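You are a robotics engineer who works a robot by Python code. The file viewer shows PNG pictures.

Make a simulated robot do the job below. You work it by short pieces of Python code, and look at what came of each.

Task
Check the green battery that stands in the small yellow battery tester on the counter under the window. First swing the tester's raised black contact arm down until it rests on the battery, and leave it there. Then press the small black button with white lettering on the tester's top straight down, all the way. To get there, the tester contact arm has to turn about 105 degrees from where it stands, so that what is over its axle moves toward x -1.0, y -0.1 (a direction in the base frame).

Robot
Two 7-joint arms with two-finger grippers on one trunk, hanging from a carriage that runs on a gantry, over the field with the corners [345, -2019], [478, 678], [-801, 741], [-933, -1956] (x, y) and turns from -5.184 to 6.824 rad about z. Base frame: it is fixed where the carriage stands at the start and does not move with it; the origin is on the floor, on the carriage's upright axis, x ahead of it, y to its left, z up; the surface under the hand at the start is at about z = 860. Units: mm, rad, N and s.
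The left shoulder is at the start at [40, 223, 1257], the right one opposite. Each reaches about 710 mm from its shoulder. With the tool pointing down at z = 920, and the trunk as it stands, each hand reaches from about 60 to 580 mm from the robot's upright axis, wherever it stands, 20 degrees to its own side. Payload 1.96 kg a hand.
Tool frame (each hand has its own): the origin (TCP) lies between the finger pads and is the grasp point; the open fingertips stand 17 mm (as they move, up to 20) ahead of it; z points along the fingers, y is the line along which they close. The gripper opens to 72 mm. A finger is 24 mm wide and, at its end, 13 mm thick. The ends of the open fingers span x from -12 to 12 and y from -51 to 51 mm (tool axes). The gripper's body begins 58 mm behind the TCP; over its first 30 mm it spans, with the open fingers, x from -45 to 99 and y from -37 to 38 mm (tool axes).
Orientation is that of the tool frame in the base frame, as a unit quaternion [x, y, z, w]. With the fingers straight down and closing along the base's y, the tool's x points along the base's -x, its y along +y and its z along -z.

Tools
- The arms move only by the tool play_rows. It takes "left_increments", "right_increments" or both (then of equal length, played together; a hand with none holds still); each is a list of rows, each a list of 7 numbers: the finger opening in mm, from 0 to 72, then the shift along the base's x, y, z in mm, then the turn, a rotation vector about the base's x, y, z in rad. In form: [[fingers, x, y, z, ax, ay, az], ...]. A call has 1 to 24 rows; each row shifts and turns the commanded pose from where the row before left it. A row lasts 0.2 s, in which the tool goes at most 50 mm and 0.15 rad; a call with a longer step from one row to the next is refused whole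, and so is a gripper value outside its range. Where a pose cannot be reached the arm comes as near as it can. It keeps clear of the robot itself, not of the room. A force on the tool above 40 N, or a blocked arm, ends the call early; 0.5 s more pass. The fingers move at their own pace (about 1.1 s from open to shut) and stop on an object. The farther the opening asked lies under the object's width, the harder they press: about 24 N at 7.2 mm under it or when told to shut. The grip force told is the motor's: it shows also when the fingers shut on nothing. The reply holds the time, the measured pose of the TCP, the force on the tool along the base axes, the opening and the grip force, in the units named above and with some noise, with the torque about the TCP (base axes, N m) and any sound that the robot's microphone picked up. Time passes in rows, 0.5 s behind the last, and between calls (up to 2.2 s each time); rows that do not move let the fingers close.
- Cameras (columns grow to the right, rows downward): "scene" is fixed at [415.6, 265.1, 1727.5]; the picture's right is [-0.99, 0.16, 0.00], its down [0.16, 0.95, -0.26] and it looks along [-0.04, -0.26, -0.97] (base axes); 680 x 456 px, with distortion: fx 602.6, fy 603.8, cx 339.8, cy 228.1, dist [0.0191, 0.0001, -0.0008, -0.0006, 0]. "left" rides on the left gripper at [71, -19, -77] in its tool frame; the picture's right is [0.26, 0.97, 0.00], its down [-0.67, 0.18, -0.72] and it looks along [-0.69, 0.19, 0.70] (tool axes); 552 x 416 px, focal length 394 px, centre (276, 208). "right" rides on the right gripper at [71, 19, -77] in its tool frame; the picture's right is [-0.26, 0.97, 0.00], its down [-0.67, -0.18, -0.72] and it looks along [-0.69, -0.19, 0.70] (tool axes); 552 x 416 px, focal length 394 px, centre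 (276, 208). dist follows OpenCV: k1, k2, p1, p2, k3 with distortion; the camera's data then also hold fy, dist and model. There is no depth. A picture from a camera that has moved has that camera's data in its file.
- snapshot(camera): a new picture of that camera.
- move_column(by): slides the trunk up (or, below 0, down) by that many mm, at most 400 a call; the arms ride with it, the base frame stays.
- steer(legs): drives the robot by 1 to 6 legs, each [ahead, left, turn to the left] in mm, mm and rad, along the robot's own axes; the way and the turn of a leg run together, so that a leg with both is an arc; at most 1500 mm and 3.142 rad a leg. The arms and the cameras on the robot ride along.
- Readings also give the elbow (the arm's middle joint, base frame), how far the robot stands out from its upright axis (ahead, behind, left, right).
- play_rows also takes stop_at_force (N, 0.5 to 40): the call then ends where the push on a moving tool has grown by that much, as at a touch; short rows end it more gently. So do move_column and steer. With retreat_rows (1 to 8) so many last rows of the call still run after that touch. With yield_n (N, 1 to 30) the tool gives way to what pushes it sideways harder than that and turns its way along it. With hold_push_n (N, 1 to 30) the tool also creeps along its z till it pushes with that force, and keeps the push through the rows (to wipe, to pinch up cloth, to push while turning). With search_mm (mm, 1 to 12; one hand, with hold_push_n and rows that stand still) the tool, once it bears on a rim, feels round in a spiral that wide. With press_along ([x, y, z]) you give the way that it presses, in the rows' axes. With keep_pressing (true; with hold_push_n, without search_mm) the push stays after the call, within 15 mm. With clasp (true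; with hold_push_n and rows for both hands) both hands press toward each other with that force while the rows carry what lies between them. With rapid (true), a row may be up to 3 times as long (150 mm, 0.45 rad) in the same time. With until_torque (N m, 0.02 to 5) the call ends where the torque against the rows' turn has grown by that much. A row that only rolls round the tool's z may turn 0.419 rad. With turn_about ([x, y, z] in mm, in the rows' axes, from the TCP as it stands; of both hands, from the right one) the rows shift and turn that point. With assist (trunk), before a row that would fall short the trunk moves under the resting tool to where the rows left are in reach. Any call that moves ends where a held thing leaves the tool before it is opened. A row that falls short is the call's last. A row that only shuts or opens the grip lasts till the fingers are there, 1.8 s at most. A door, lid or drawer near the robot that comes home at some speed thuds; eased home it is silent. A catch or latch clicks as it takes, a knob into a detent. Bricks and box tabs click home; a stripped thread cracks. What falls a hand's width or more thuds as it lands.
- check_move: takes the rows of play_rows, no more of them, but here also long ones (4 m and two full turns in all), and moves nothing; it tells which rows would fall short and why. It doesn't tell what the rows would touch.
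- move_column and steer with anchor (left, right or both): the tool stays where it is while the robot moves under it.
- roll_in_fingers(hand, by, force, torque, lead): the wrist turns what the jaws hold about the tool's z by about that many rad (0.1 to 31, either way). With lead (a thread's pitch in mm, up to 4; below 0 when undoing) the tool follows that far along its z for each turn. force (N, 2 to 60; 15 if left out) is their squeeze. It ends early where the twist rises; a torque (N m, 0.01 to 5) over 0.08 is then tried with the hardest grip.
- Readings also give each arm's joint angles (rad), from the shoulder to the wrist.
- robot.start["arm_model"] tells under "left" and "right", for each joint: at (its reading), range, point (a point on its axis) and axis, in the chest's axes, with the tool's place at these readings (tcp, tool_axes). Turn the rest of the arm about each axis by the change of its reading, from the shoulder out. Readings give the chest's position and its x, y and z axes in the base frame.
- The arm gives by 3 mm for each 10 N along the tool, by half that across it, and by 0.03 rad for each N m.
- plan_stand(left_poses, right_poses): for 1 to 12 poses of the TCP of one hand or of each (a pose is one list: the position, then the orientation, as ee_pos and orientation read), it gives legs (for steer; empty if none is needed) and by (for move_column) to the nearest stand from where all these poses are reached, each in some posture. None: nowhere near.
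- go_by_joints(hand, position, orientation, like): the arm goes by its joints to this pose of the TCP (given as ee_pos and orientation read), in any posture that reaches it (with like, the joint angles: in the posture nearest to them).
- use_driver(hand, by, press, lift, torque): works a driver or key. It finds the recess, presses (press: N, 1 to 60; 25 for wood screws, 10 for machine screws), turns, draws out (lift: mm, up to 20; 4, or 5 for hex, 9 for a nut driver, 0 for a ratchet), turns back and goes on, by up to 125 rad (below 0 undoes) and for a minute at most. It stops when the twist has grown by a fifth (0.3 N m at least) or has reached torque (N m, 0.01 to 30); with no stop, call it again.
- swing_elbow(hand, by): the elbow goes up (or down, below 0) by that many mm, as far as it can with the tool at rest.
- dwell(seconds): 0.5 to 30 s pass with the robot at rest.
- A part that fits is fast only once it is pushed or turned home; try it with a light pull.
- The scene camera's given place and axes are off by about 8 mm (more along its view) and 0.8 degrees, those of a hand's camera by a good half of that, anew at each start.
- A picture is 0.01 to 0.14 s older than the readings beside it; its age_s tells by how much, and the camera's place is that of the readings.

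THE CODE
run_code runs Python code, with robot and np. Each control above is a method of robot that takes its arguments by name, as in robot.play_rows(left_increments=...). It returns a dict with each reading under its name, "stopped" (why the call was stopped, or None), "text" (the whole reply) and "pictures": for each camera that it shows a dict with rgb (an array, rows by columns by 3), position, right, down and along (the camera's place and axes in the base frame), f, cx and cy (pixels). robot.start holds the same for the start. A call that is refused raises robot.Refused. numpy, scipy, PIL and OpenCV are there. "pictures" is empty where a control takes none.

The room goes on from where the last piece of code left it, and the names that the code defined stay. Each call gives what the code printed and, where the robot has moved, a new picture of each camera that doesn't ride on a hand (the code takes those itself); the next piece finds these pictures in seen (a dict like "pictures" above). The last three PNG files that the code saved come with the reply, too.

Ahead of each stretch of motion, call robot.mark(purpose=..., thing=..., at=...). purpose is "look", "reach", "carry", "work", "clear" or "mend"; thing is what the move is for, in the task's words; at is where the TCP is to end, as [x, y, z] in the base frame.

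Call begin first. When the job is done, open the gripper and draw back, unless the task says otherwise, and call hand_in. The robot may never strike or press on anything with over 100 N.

Request:
begin()

```text
The code runs in /workdir/runs/start0.
t: 0.0
left_ee_pos: [385.9, 294.2, 1122.7]
left_orientation: [0.001, 1.0, 0.0, 0.0]
left_force: [0.5, -0.8, 0.0]
left_moment: [0.0, -0.02, -0.06]
left_gripper_width: 72.0
left_finger_force: 0.0
left_joint angles: [2.653, 0.035, -0.248, 1.899, -0.117, -0.757, -0.155]
left_elbow: [187.0, 235.9, 1474.6]
right_ee_pos: [367.5, -18.8, 1184.7]
right_orientation: [0.0, 1.0, 0.0, 0.0]
right_force: [-0.5, 0.2, 0.7]
right_moment: [0.02, -0.01, -0.02]
right_gripper_width: 71.8
right_finger_force: 0.1
right_joint angles: [2.573, -0.061, 0.855, 1.632, 0.7, -0.953, 0.185]
right_elbow: [195.0, -186.6, 1467.5]
trunk travel left (down, up): [-580.0, 260.0]
robot x, y, heading: [1.9, 0.4, -0.0]
stands out: [432.0, 94.0, 346.0, 283.0]
chest position: [0.5, -0.4, 1257.0]
chest axes: [[1.0, 0.0, 0.0], [0.0, 1.0, 0.0], [0.0, 0.0, 1.0]]
at 0 s; pictures: scene
```

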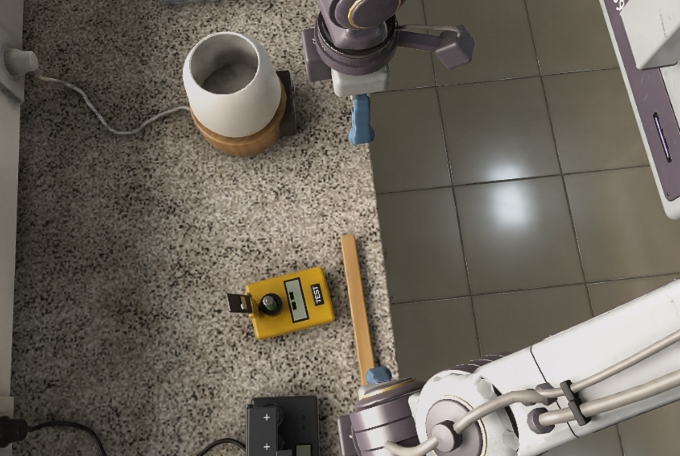

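```python
from PIL import Image
import cv2, json
print(robot.start.keys())
S=robot.snapshot(camera="scene"); 
L=robot.snapshot(camera="left"); R=robot.snapshot(camera="right")
sc=S['pictures']['scene']; lp=L['pictures']['left']; rp=R['pictures']['right']
for p in (sc,lp,rp): print({k:v for k,v in p.items() if k!='rgb'})
def crop(p,box,s,fn):
    im=Image.fromarray(p['rgb']).crop(box); im=im.resize((im.width*s,im.height*s),Image.BICUBIC); im.save(fn)
crop(sc,(210,240,370,360),6,'a.png')
Image.fromarray(lp['rgb']).resize((1104,832),Image.BICUBIC).save('b.png')
Image.fromarray(rp['rgb']).resize((1104,832),Image.BICUBIC).save('c.png')
print(robot.start['arm_model'])
```

```text
dict_keys(['stopped', 'text', 't', 'left_ee_pos', 'left_orientation', 'left_force', 'left_moment', 'left_gripper_width', 'left_finger_force', 'left_joint angles', 'left_elbow', 'right_ee_pos', 'right_orientation', 'right_force', 'right_moment', 'right_gripper_width', 'right_finger_force', 'right_joint angles', 'right_elbow', 'trunk travel left (down, up)', 'robot x, y, heading', 'stands out', 'chest position', 'chest axes', 'pictures', 'arm_model'])
{'position': array([ 415.6,  265.1, 1727.5]), 'right': array([-0.9868,  0.1622,  0.    ]), 'down': array([ 0.1566,  0.9527, -0.2604]), 'along': array([-0.0422, -0.257 , -0.9655]), 'f': 602.6, 'cx': 339.8, 'cy': 228.1, 'fy': 603.8, 'dist': array([ 0.0191,  0.0001, -0.0008, -0.0006,  0.    ]), 'model': 'radial', 'age_s': 0.127}
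{'position': array([ 316. ,  273.8, 1199.6]), 'right': array([-0.2607,  0.9655,  0.0012]), 'down': array([0.675 , 0.1813, 0.7152]), 'along': array([ 0.6903,  0.1873, -0.6989]), 'f': 393.9, 'cx': 276.0, 'cy': 208.0, 'age_s': 0.134}
{'position': array([ 2.9490e+02, -9.0000e-01,  1.2606e+03]), 'right': array([ 2.617e-01,  9.652e-01, -8.000e-04]), 'down': array([ 0.6742, -0.1823,  0.7156]), 'along': array([ 0.6905, -0.1879, -0.6985]), 'f': 393.9, 'cx': 276.0, 'cy': 208.0, 'age_s': 0.136}
{'left': {'at': [2.6536, 0.03526, -0.24836, 1.89892, -0.11746, -0.75695, -0.15533], 'range': [[-1.15192, 2.96706], [-0.40143, 2.56563], [-2.56563, 2.56563], [0.03491, 2.51327], [-1.46608, 1.46608], [-2.00713, 2.00713], [-3.00197, 3.00197]], 'point': [[40.0, 157.9, 0.0], [40.0, 222.7, 0.0], [76.6, 225.4, 69.0], [185.8, 238.7, 217.2], [339.4, 286.9, 89.0], [386.5, 294.3, 38.5], [386.5, 294.3, -16.5]], 'axis': [[0.0, -1.0, 0.0], [-0.8833, 0.0, 0.4688], [-0.4685, -0.0352, -0.8827], [-0.2331, 0.9687, 0.0851], [0.7182, 0.1125, 0.6867], [0.1547, -0.988, 0.0001], [0.0, 0.0001, 1.0]], 'slides': [False, False, False, False, False, False, False], 'tcp': [386.5, 294.3, -134.5], 'tool_axes': [[-1.0, 0.0, 0.0], [0.0, 1.0, -0.0001], [0.0, -0.0001, -1.0]]}, 'right': {'at': [2.57227, -0.06039, 0.85451, 1.63206, 0.70023, -0.9526, 0.18413], 'range': [[-1.15192, 2.96706], [-0.40143, 2.56563], [-2.56563, 2.56563], [0.03491, 2.51327], [-1.46608, 1.46608], [-2.00713, 2.00713], [-3.00197, 3.00197]], 'point': [[40.0, -157.9, 0.0], [40.0, -222.7, 0.0], [82.1, -218.0, 65.7], [194.9, -186.1, 208.2], [311.6, -30.5, 140.4], [367.2, -20.2, 100.2], [367.2, -20.2, 45.2]], 'axis': [[0.0, -1.0, 0.0], [0.8422, 0.0, -0.5391], [0.5381, 0.0604, 0.8407], [-0.6567, 0.6553, 0.3733], [-0.5695, -0.1064, -0.8151], [0.1835, -0.983, 0.0001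], [0.0003, 0.0, -1.0]], 'slides': [False, False, False, False, False, False, False], 'tcp': [367.2, -20.2, -72.8], 'tool_axes': [[-1.0, -0.0004, -0.0003], [-0.0004, 1.0, 0.0], [0.0003, 0.0, -1.0]]}}
at 0 s; pictures: a.png, b.png, c.png
```

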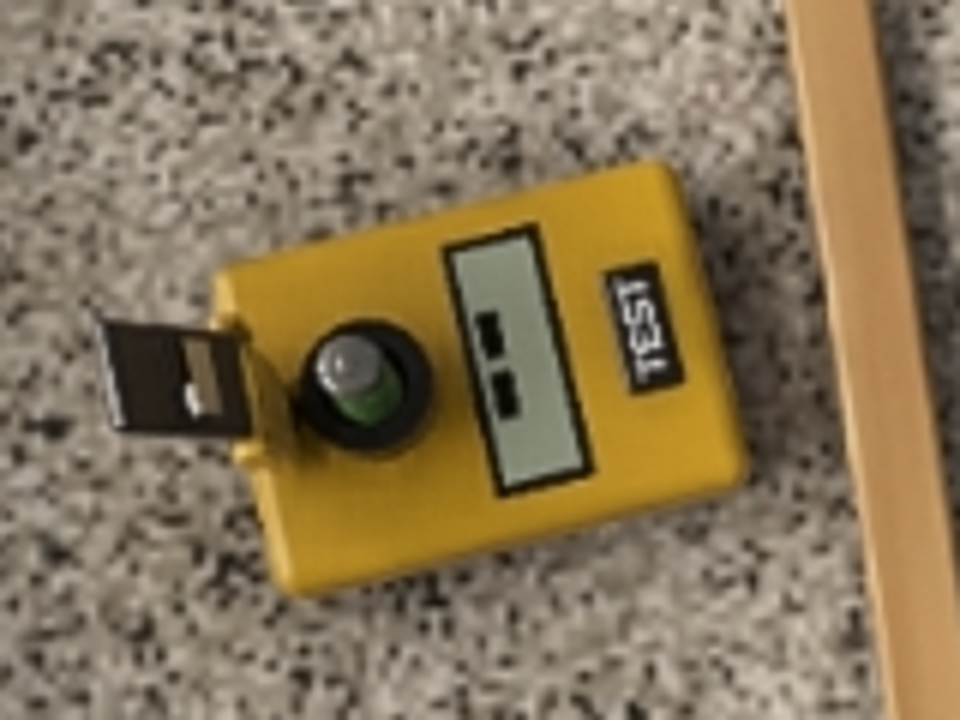

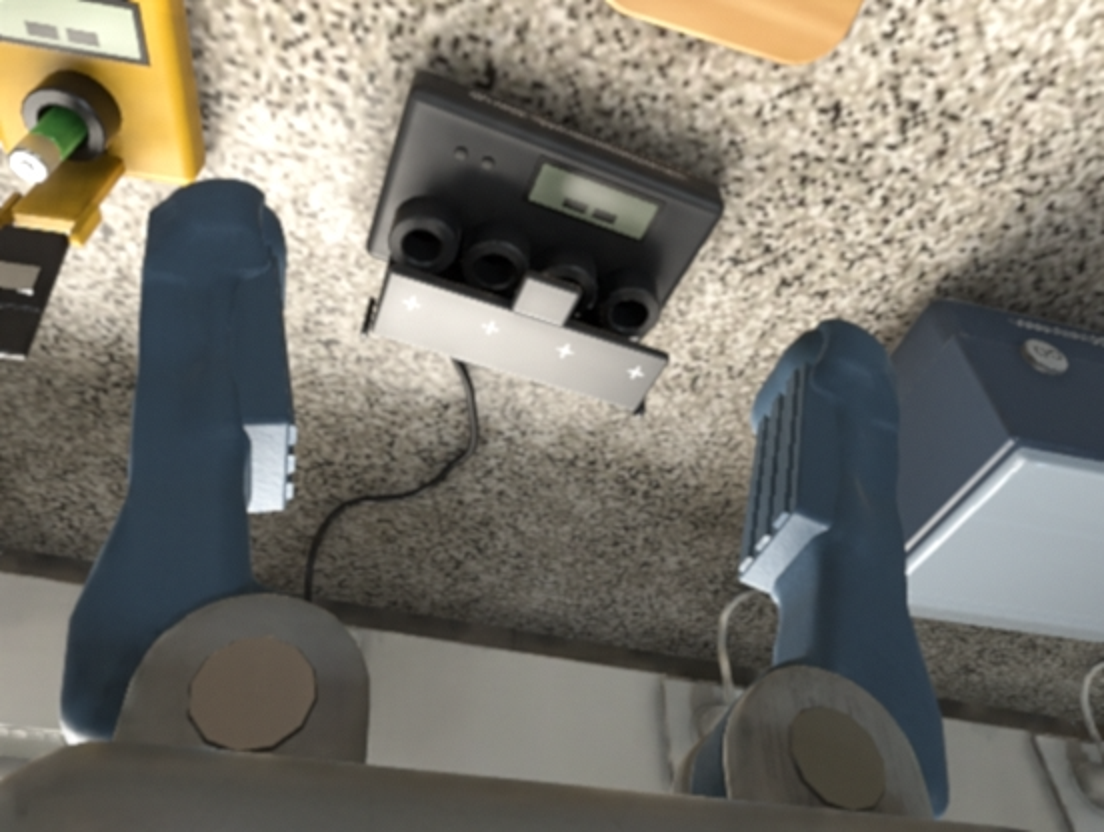

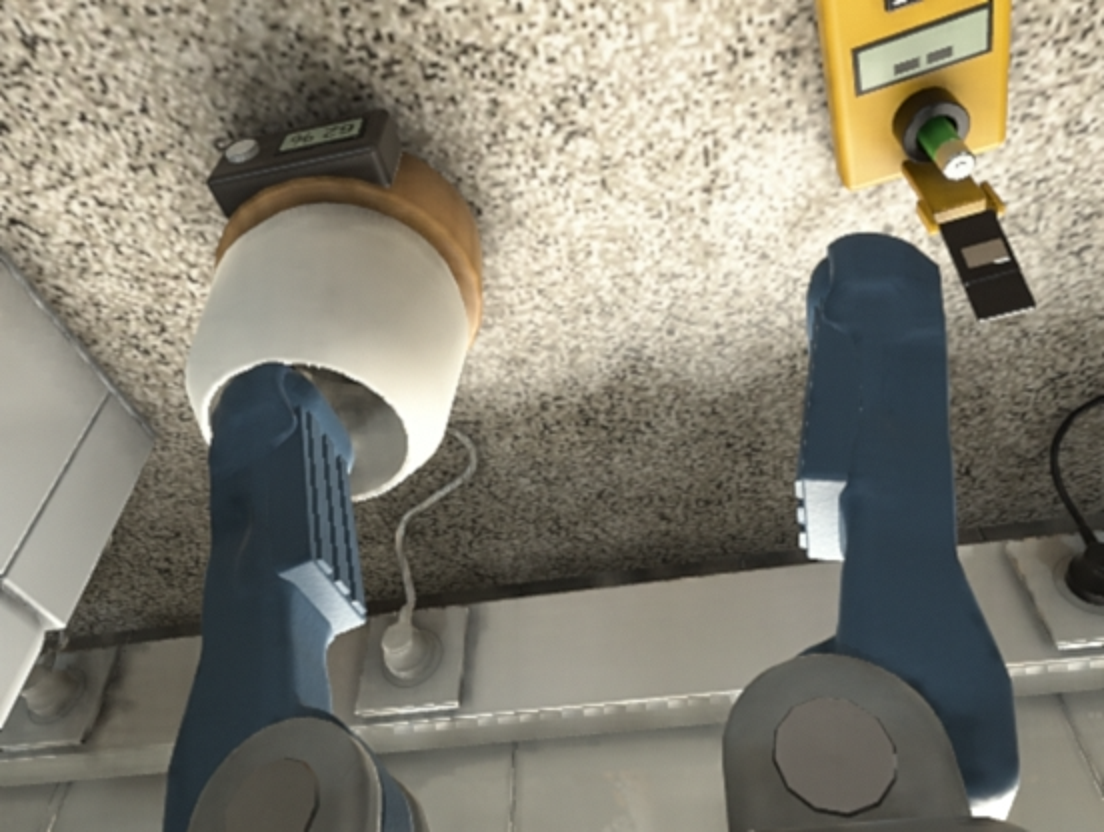

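```python
crop(rp,(400,0,540,170),7,'a.png')
crop(lp,(0,0,120,190),6,'b.png')
crop(sc,(220,275,300,335),12,'c.png')
```

```text
at 0 s; pictures: a.png, b.png, c.png
```

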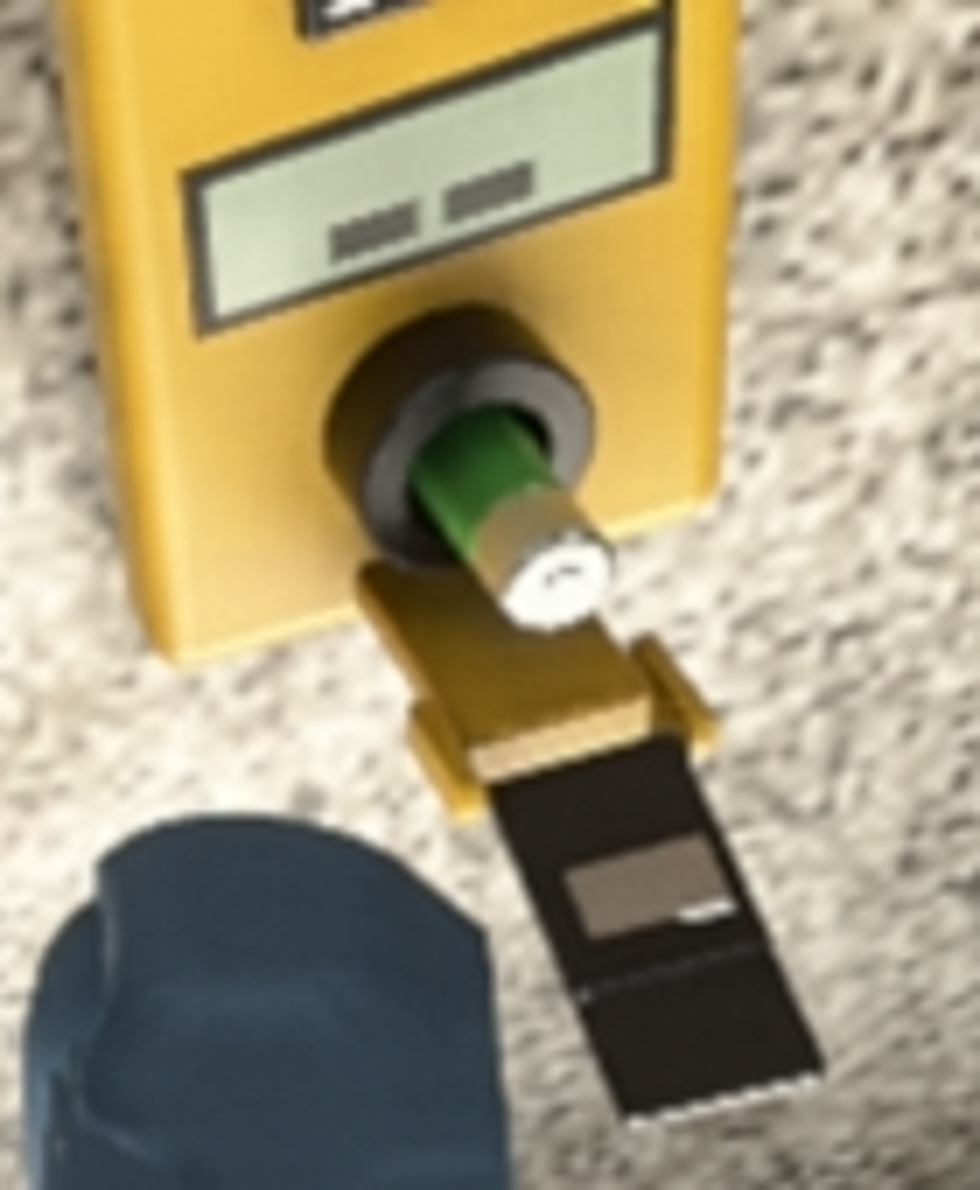

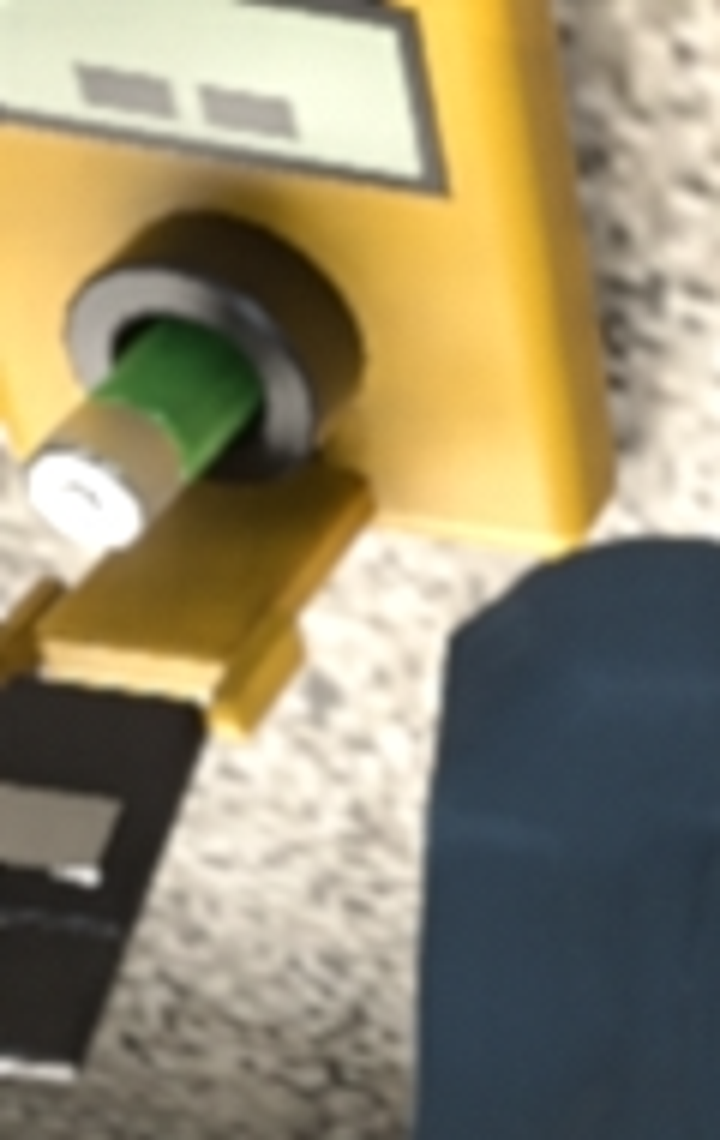

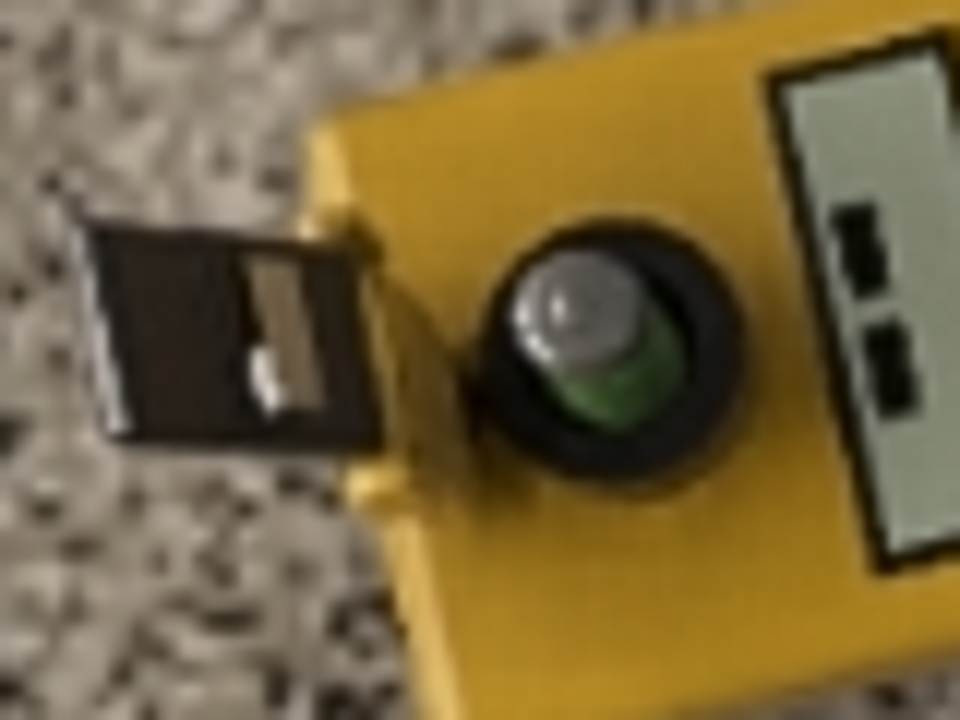

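```python
def ray(p,uv):
    u,v=uv
    if 'dist' in p:
        K=np.array([[p['f'],0,p['cx']],[0,p['fy'],p['cy']],[0,0,1]])
        x,y=cv2.undistortPoints(np.array([[[u,v]]],float),K,np.array(p['dist']))[0,0]
    else: x=(u-p['cx'])/p['f']; y=(v-p['cy'])/p['f']
    d=np.array(p['along'])+x*np.array(p['right'])+y*np.array(p['down'])
    return np.array(p['position'],float), d/np.linalg.norm(d)
def tri(obs):
    A=np.zeros((3,3));b=np.zeros(3);rs=[ray(p,uv) for p,uv in obs]
    for o,d in rs:
        M=np.eye(3)-np.outer(d,d);A+=M;b+=M@o
    X=np.linalg.solve(A,b)
    return X,[round(float(np.linalg.norm(np.cross(X-o,d))),1) for o,d in rs]
def proj(p,X):
    d=np.array(X,float)-p['position'];z=d@p['along'];x=d@p['right']/z;y=d@p['down']/z
    if 'dist' in p:
        k1,k2,p1,p2,k3=p['dist'];r2=x*x+y*y;c=1+k1*r2+k2*r2*r2
        x,y=x*c+2*p1*x*y+p2*(r2+2*x*x),y*c+p1*(r2+2*y*y)+2*p2*x*y
    return np.array([p['f']*x+p['cx'],p.get('fy',p['f'])*y+p['cy']])
def onz(p,uv,z):
    o,d=ray(p,uv);return o+d*(z-o[2])/d[2]
r_=lambda x,y:(rp,(400+x/7,y/7)); l_=lambda x,y:(lp,(x/6,y/6))
s1=lambda x,y:(sc,(210+x/6,240+y/6)); s2=lambda x,y:(sc,(220+x/12,275+y/12))
pts={'bat':[r_(560,578),l_(85,497),s2(578,308)],
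'd++':[r_(672,181),l_(449,197),s1(497,497)],
'd+-':[r_(199,338),s1(443,245)],
'd--':[r_(181,174),s1(538,223)],
'd-+':[r_(675,2),l_(415,10),s1(595,472)],
'tip+':[r_(824,1078),l_(75,1075),s2(115,437)],
'tip-':[r_(622,1122),s2(78,220)],
'ear+':[r_(708,735),l_(232,725),s2(365,490)],
'ear-':[r_(465,805),s2(320,220)],
'post+':[r_(648,697),l_(222,663)],
'post-':[r_(468,750),l_(42,640)],
'seg1':[r_(374,232),l_(127,92),s2(860,250)],
'seg2':[r_(490,193),l_(249,113),s2(890,368)],
'btn+-':[r_(305,42),s1(603,270)],
'plate+':[r_(735,912),l_(97,882),s2(270,412)],
}
for k,o in pts.items():
    X,e=tri(o); s=f"{k} {X.round(1)} {e}"
    if len(o)==3:
        X,e=tri(o[:2]); s+=f"   hands only {X.round(1)} {e}"
    print(s)
```

```text
bat [496.2 131.5 943. ] [9.6, 0.6, 9.1]   hands only [504.4 127.6 936.6] [3.5, 3.5]
d++ [472.1 159.  896.4] [10.1, 0.4, 10.2]   hands only [479.8 155.3 889.3] [3.8, 3.8]
d+- [475.3  99.9 901.4] [10.0, 10.0]
d-- [453.5  98.1 899.8] [10.3, 10.3]
d-+ [449.7 157.  896. ] [10.2, 0.4, 10.5]   hands only [457.  153.3 889. ] [3.7, 3.7]
tip+ [537.7 145.8 996.6] [8.8, 1.1, 8.0]   hands only [546.  142.3 991.9] [3.3, 3.3]
tip- [538.3 123.1 998.5] [8.2, 8.2]
ear+ [519.5 148.  950.6] [8.7, 0.9, 8.6]   hands only [526.9 144.3 945.6] [3.2, 3.2]
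ear- [520.5 118.7 953.6] [8.8, 8.8]
post+ [524.8 140.  936.9] [3.7, 3.7]
post- [527.5 118.2 936.3] [3.6, 3.6]
seg1 [468.3 122.3 897.8] [10.2, 0.2, 10.0]   hands only [476.1 117.9 890.3] [3.8, 3.8]
seg2 [467.  136.3 897.7] [10.2, 0.1, 10.1]   hands only [474.8 132.3 890.2] [3.8, 3.8]
btn+- [440.5 112.  901. ] [10.3, 10.3]
plate+ [525.3 142.2 977.3] [9.6, 1.1, 8.9]   hands only [534.  138.3 971.8] [3.7, 3.7]
at 0 s; pictures: none, as the robot has not moved
```

```python
crop(lp,(60,80,170,280),5,'a.png')
crop(lp,(355,150,465,310),7,'b.png')
crop(sc,(290,60,420,160),8,'c.png')
r=robot.check_move(left_increments=[[0,185,-160,-85,0,0,0.09],[0,0,0,-40,0,0,0],[0,-85,-8,-35,0,0,0],[0,-50,-4,0,0,0,0],[0,0,0,-55,0,0,0]])
print(r['text'])
```

```text
left hand would fall short: row 1, 2 (row 1: the arm is stretched; short by 6.0 mm and 0.0 rad; another posture of the arm reaches the last pose; with assist the robot looks for a place from which the rows are in reach)
at 0 s; pictures: scene, a.png, b.png, c.png
```

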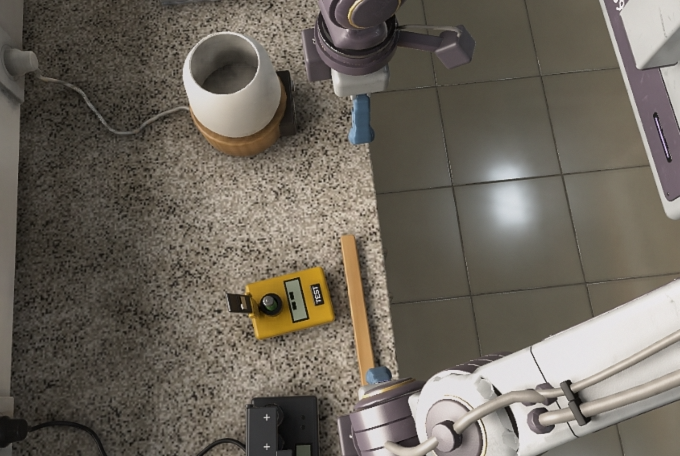

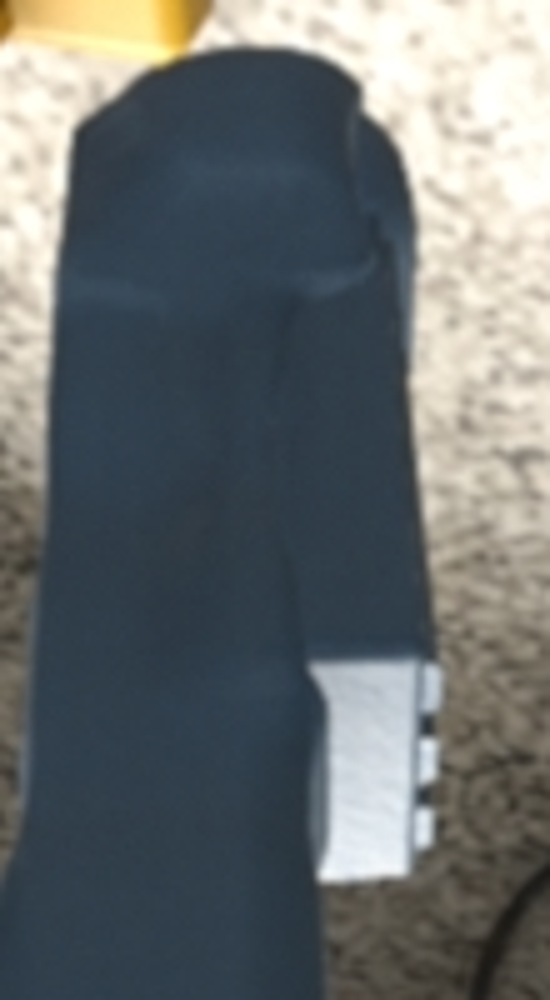

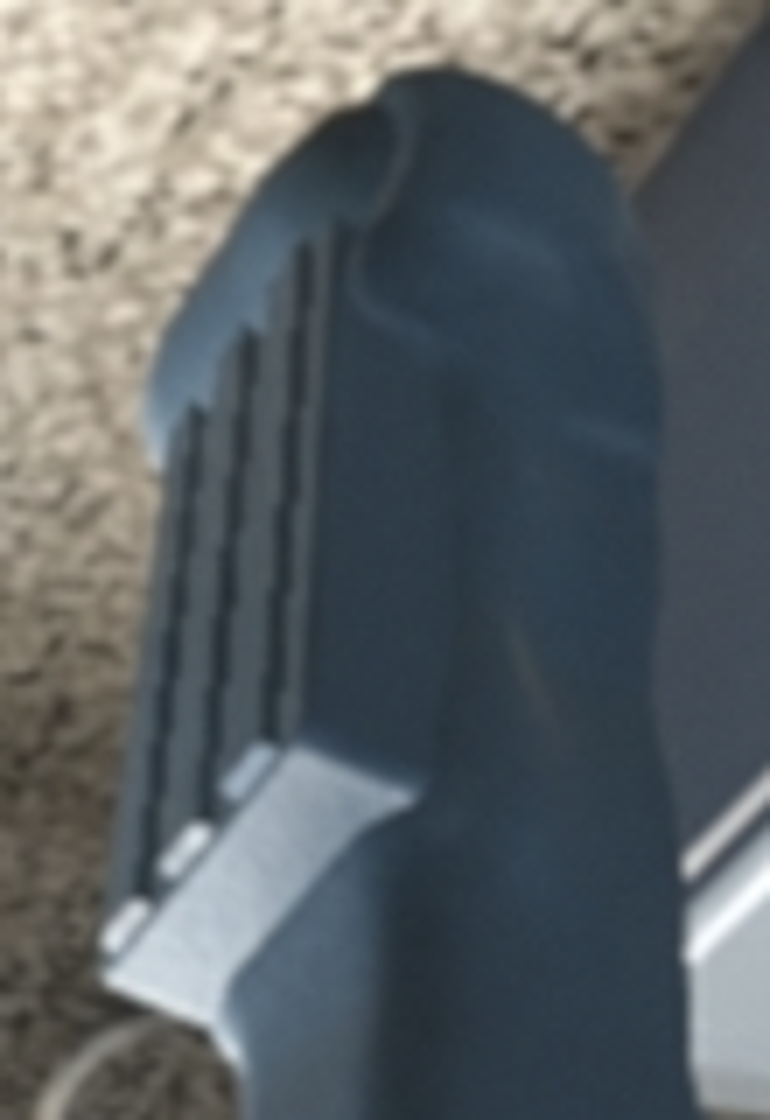

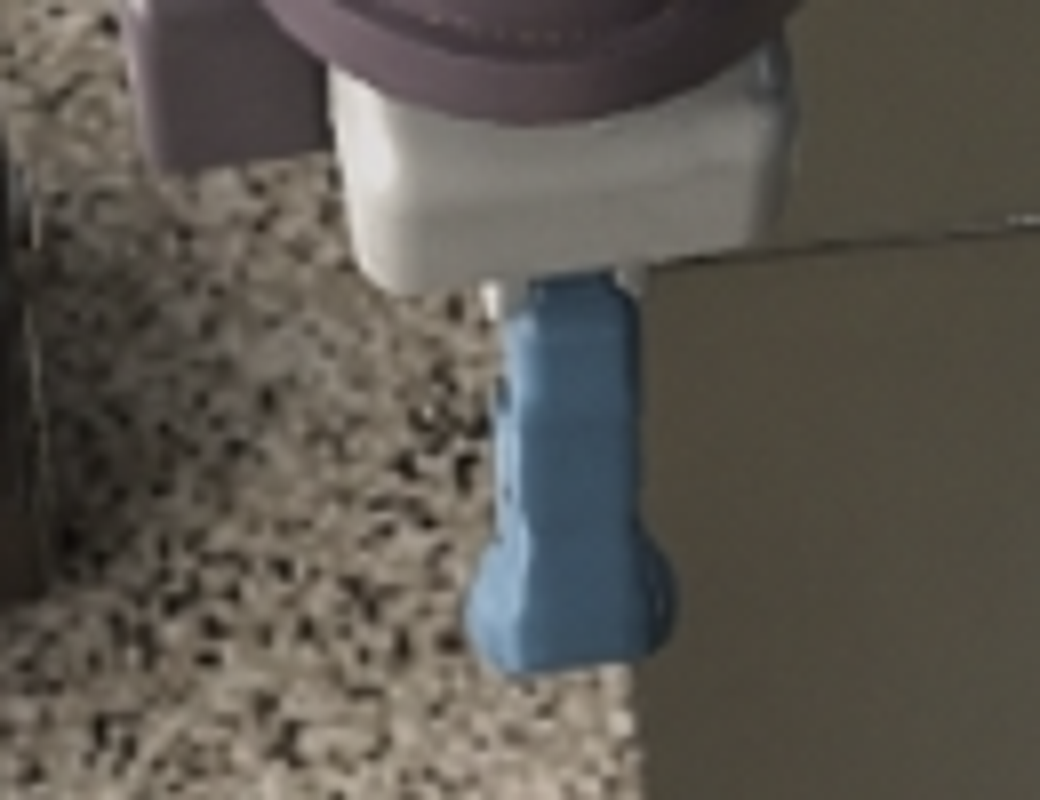

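```python
from scipy.spatial.transform import Rotation as Rot
for k,(x,y) in {'d++':(497,497),'d+-':(443,245),'d--':(538,223),'d-+':(595,472),'b+-':(603,270),'b--':(657,260),'b-+':(686,383),'b++':(632,395),'c+-':(215,270),'c--':(668,157),'c-+':(752,480),'c++':(283,600)}.items():
    print(k,onz(*s1(x,y),890).round(1))
print('humid top',tri([(sc,(224,64)),(rp,(155,215))]))
q=(Rot.from_euler('z',0.07)*Rot.from_quat([0,1,0,0])).as_quat().tolist()
print(robot.plan_stand(left_poses=[[580,135,1035]+q,[575,135,990]+q,[480,128,960]+q,[445,124,905]+q])['text'])
```

```text
d++ [464.9 165.1 890. ]
d+- [469.1 105.  890. ]
d-- [446.4 103.5 890. ]
d-+ [441.8 163.1 890. ]
b+- [433. 117. 890.]
b-- [420.1 116.7 890. ]
b-+ [417.9 146.2 890. ]
b++ [430.7 146.9 890. ]
c+- [522.4 102.2 890. ]
c-- [413.8  92.9 890. ]
c-+ [406.4 170.8 890. ]
c++ [516.4 180.2 890. ]
humid top (array([ 495.90997157, -157.09243511, 1038.52229936]), [1.5, 1.5])
legs: [[150.0, 0.0, 0.0]]
by: 0.0
at 0 s; pictures: scene
```

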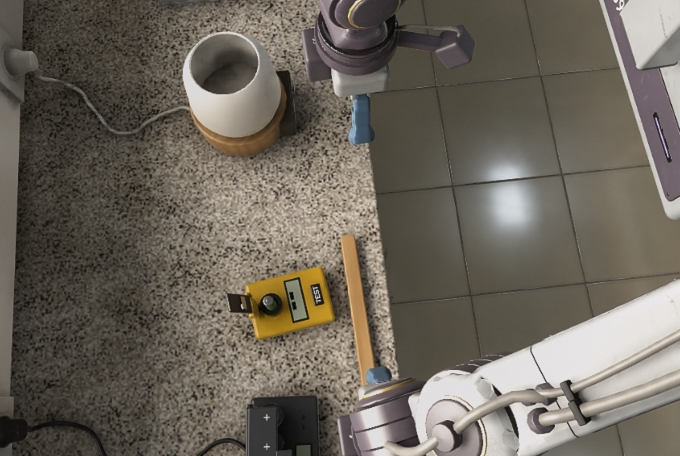

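```python
robot.mark(purpose="reach",thing="tester contact arm",at=[572,136,995])
r=robot.steer(legs=[[90,0,0]])
print(r['text'])
L1=robot.snapshot(camera="left");R1=robot.snapshot(camera="right")
lp1=L1['pictures']['left'];rp1=R1['pictures']['right']
Image.fromarray(lp1['rgb']).resize((1104,832),Image.BICUBIC).save('b.png')
p=np.array(r['left_ee_pos'])
d=np.array([578,136,1035])-p
print(robot.check_move(left_increments=[[0,*d,0,0,0.075],[0,0,0,-40,0,0,0],[0,-85,-8,-35,0,0,0],[0,-50,-4,0,0,0,0],[0,0,0,-55,0,0,0]])['text'])
```

```text
t: 1.3
left_ee_pos: [477.3, 292.8, 1122.7]
left_orientation: [0.002, 1.0, 0.0, 0.0]
left_force: [-0.6, 0.2, -0.6]
left_moment: [0.03, -0.04, 0.0]
left_gripper_width: 72.0
left_finger_force: 0.0
left_joint angles: [2.653, 0.035, -0.248, 1.899, -0.117, -0.757, -0.155]
left_elbow: [275.4, 238.8, 1473.5]
right_ee_pos: [455.7, -21.5, 1184.9]
right_orientation: [0.002, 1.0, -0.001, 0.001]
right_force: [-0.1, -0.5, 0.3]
right_moment: [0.01, 0.0, -0.01]
right_gripper_width: 71.8
right_finger_force: 0.0
right_joint angles: [2.573, -0.061, 0.855, 1.632, 0.7, -0.953, 0.185]
right_elbow: [283.4, -188.7, 1465.1]
trunk travel left (down, up): [-580.0, 260.0]
robot x, y, heading: [88.5, -1.9, 0.0]
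stands out: [432.0, 94.0, 346.0, 283.0]
chest position: [89.5, -0.2, 1257.1]
chest axes: [[1.0, -0.0039, 0.0002], [0.0039, 1.0, 0.0], [-0.0002, 0.0, 1.0]]
every row is in reach
at 1 s; pictures: scene, b.png
```

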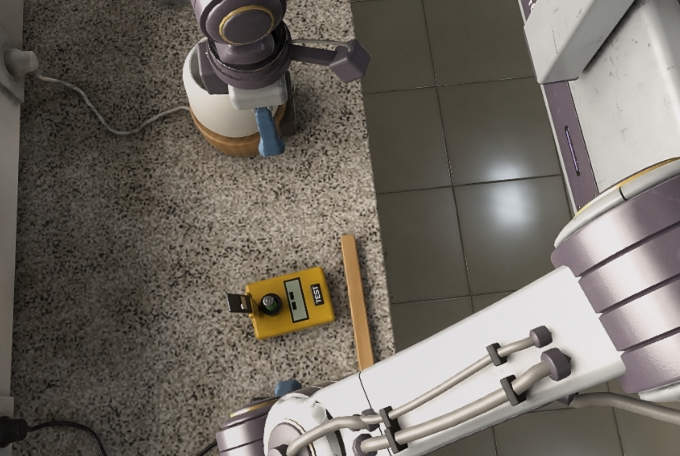

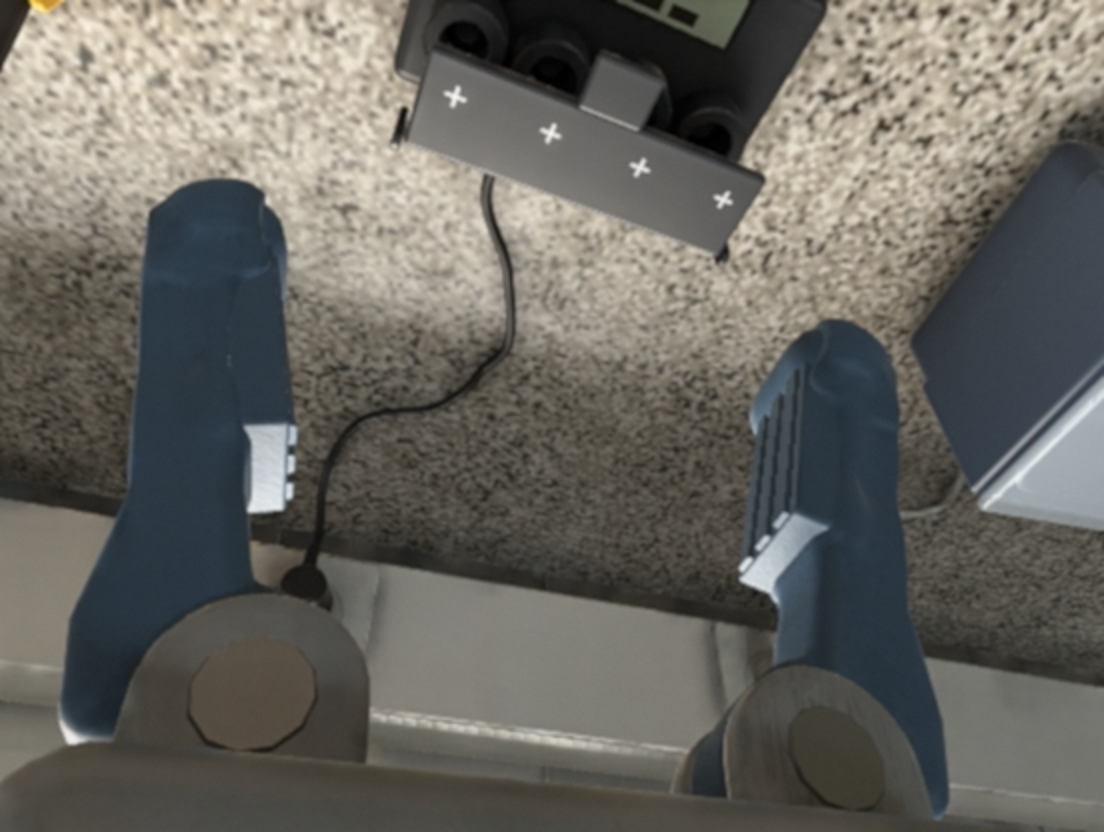

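```python
YAW=0.075
Rw=Rot.from_euler('z',YAW)*Rot.from_quat([0,1,0,0])
def ease(n):
    t=np.linspace(0,1,n+1); s=0.5*t+0.5*(3*t**2-2*t**3); return np.diff(s)
def readmean(n=8):
    rs=[robot.snapshot(camera="left") for _ in range(n)]
    P=np.array([x['left_ee_pos'] for x in rs]);Q=Rot.from_quat([x['left_orientation'] for x in rs]).mean()
    return P.mean(0),Q,rs
P1,Q1,rs1=readmean()
print(P1,Q1.as_quat(),np.std([x['left_ee_pos'] for x in rs1],0),rs1[-1]['t'])
cmd=P1.copy()
tgt=np.array([502,180,1045.]); dr=(Rw*Q1.inv()).as_rotvec()
rows=[[0,*((tgt-cmd)*w),*(dr*w)] for w in ease(6)]
r=robot.play_rows(left_increments=rows); cmd=tgt
print(r['text'])
P2,Q2,rs2=readmean(); lp2=rs2[-1]['pictures']['left']
print(P2,Q2.as_quat(),rs2[-1]['left_gripper_width'])
Image.fromarray(lp2['rgb']).resize((1104,832),Image.BICUBIC).save('b.png')
```

```text
Traceback (most recent call last):
  File "code7", line 10, in <module>
    P1,Q1,rs1=readmean()
              ~~~~~~~~^^
  File "code7", line 8, in readmean
    P=np.array([x['left_ee_pos'] for x in rs]);Q=Rot.from_quat([x['left_orientation'] for x in rs]).mean()
                ~^^^^^^^^^^^^^^^
KeyError: 'left_ee_pos'
at 1 s; pictures: none, as the robot has not moved
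```

```python
print(L1.keys(), L1['text'])
r1=r
P1=np.array(r1['left_ee_pos']);Q1=Rot.from_quat(r1['left_orientation'])
cmd=P1.copy()
tgt=np.array([502,180,1045.]); dr=(Rw*Q1.inv()).as_rotvec()
rows=[[0,*((tgt-cmd)*w),*(dr*w)] for w in ease(6)]
r2=robot.play_rows(left_increments=rows); cmd=tgt
print(r2['text'])
ps=[robot.snapshot(camera="left")['pictures']['left'] for _ in range(4)]
for p in ps: print(p['position'],p['along'])
lp2=ps[-1]
Image.fromarray(lp2['rgb']).resize((1104,832),Image.BICUBIC).save('b.png')
```

```text
dict_keys(['stopped', 'text', 'taken', 'pictures']) taken
t: 3.3
left_ee_pos: [501.9, 179.8, 1044.1]
left_orientation: [-0.038, 0.999, 0.0, -0.001]
left_force: [0.6, -0.2, -0.1]
left_moment: [0.0, 0.01, 0.0]
left_gripper_width: 0.2
left_finger_force: 22.7
left_joint angles: [2.393, -0.099, 0.052, 1.796, -0.045, -0.593, 0.213]
left_elbow: [326.3, 194.5, 1428.8]
right_ee_pos: [455.8, -21.5, 1184.8]
right_orientation: [0.002, 1.0, -0.001, 0.001]
right_force: [-0.4, -0.1, 0.2]
right_moment: [-0.03, -0.01, 0.0]
right_gripper_width: 71.8
right_finger_force: 0.1
right_joint angles: [2.573, -0.061, 0.855, 1.632, 0.7, -0.953, 0.185]
right_elbow: [283.4, -188.7, 1465.1]
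left joints allow a turn about the tool's z of: [2.269, -3.142]
trunk travel left (down, up): [-580.0, 260.0]
robot x, y, heading: [88.7, -1.9, 0.0]
stands out: [458.0, 94.0, 278.0, 283.0]
chest position: [89.6, -0.2, 1257.1]
chest axes: [[1.0, -0.0039, 0.0], [0.0039, 1.0, 0.0], [0.0, 0.0, 1.0]]
[ 431.8  154.  1121.9] [ 0.6735  0.2409 -0.6988]
[ 431.8  154.  1121.9] [ 0.6735  0.2409 -0.6988]
[ 431.8  154.  1121.9] [ 0.6735  0.2409 -0.6988]
[ 431.8  154.  1121.9] [ 0.6735  0.2409 -0.6988]
at 3 s; pictures: scene, b.png
```

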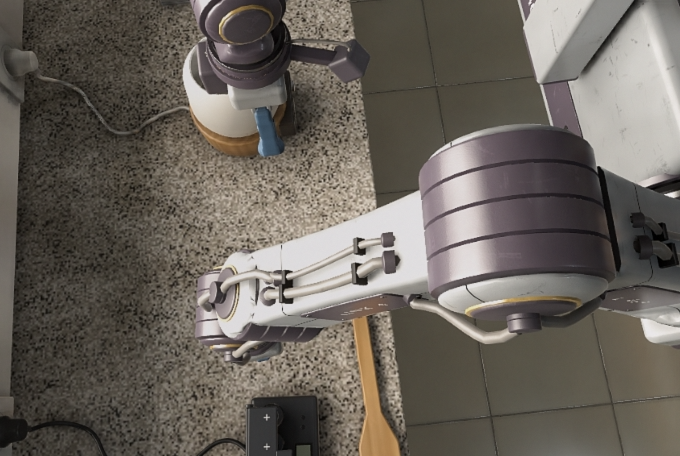

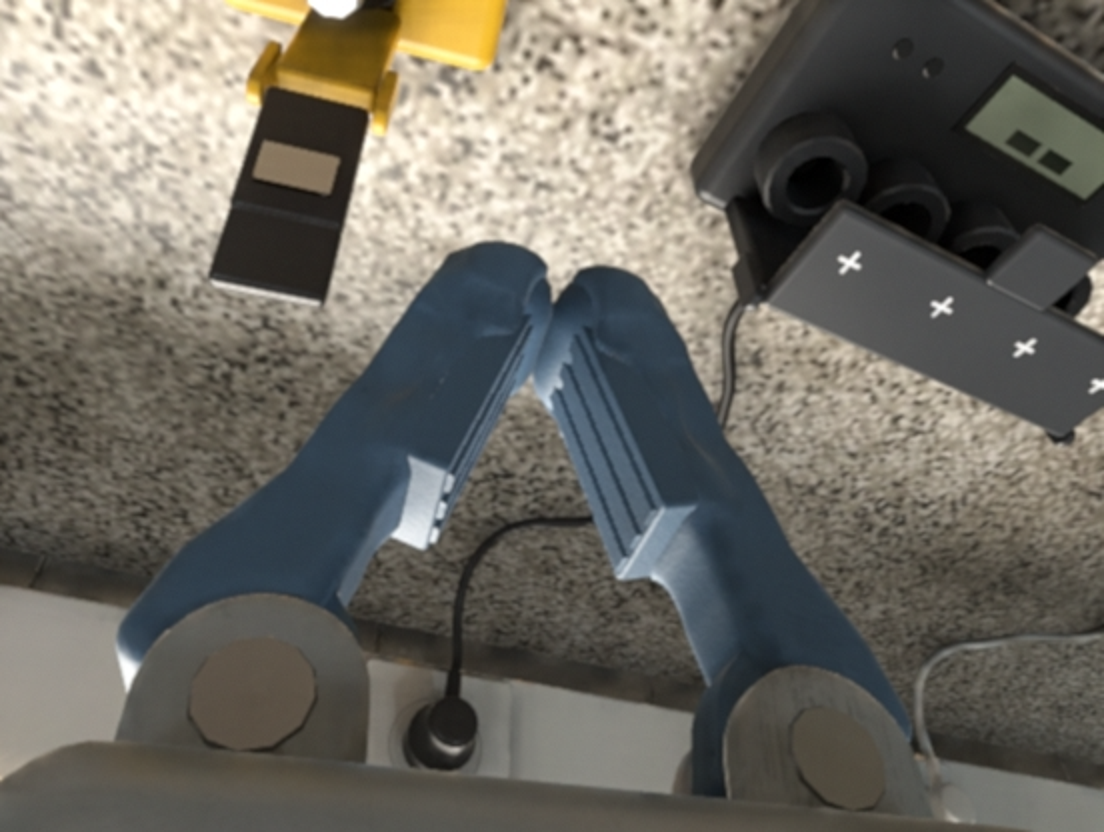

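```python
crop(lp2,(90,0,260,165),6,'a.png')
crop(lp2,(180,110,370,300),5,'b.png')
rp2=robot.snapshot(camera="right")['pictures']['right']
Image.fromarray(rp2['rgb']).resize((1104,832),Image.BICUBIC).save('c.png')
```

```text
at 3 s; pictures: a.png, b.png, c.png
```

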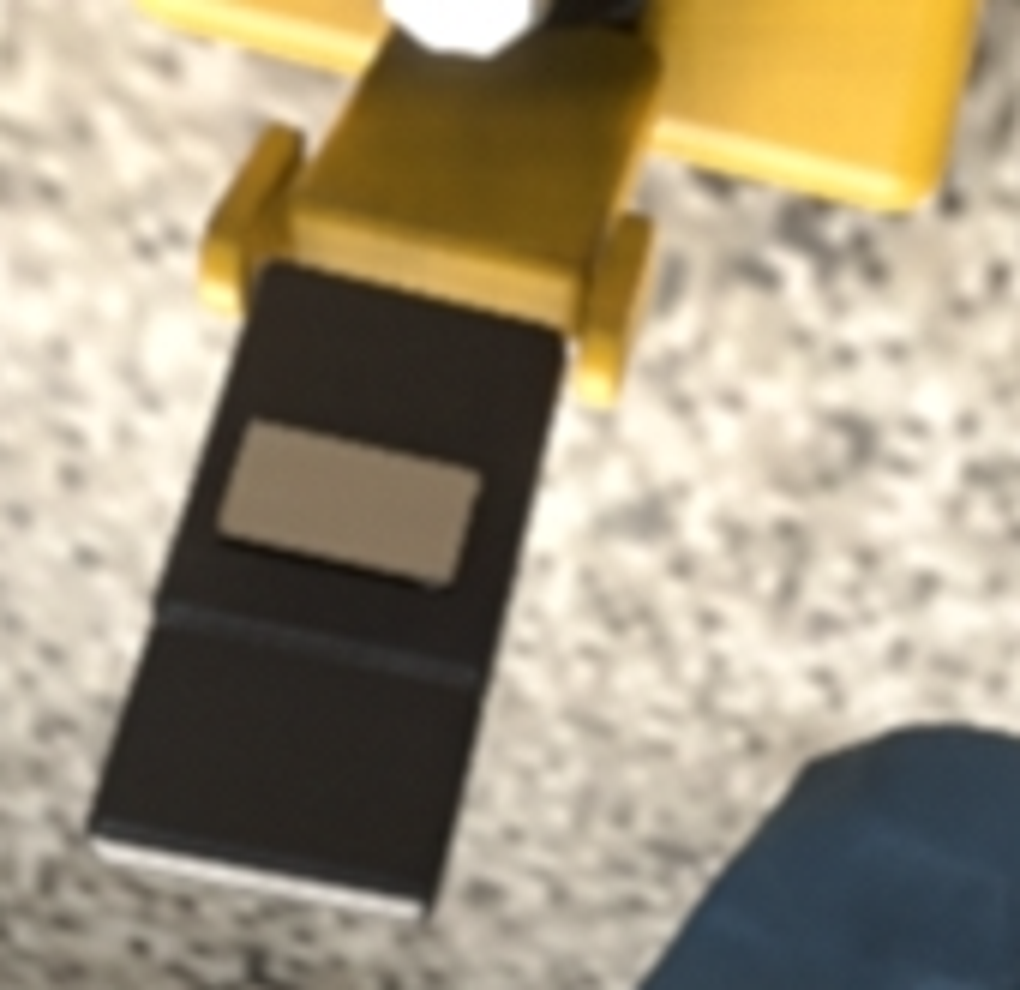

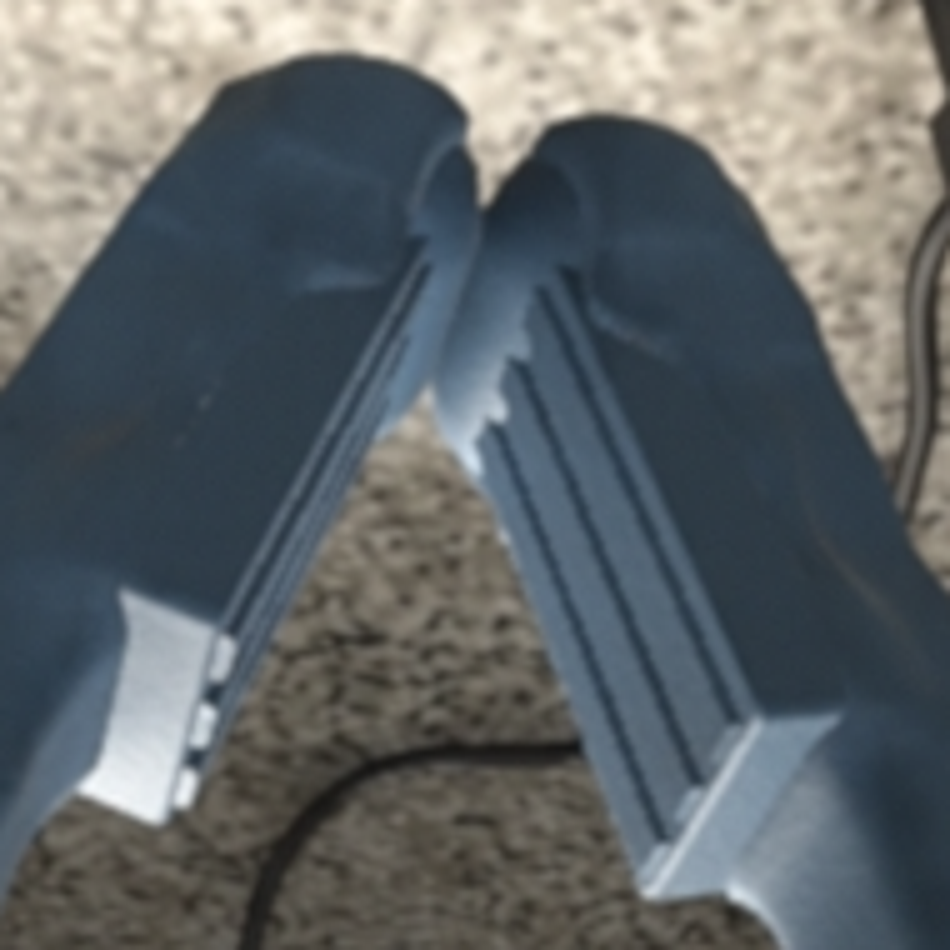

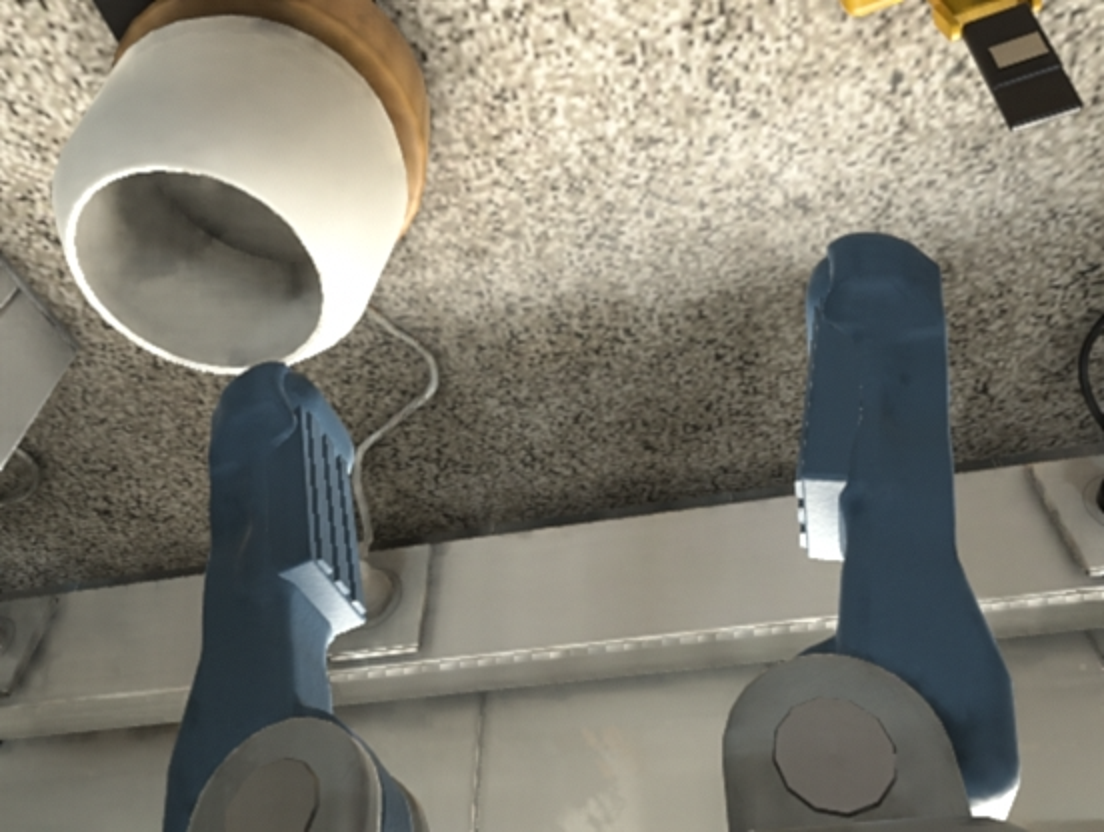

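```python
def multi(items,s,fn):
    ims=[Image.fromarray(p['rgb']).crop(b) for p,b in items]
    ims=[i.resize((i.width*s,i.height*s),Image.BICUBIC) for i in ims]
    W=sum(i.width for i in ims);H=max(i.height for i in ims);o=Image.new('RGB',(W,H));x=0
    for i in ims:o.paste(i,(x,0));x+=i.width
    o.save(fn)
multi([(rp,(135,270,195,330)),(rp,(385,230,445,290))],10,'a.png')
crop(rp2,(452,0,552,80),10,'b.png')
sc1=r1['pictures']['scene'] if 'scene' in r1['pictures'] else seen['scene']
multi([(sc,(335,100,395,160)),(sc1,(240,105,300,165))],10,'c.png')
```

```text
at 3 s; pictures: a.png, b.png, c.png
```

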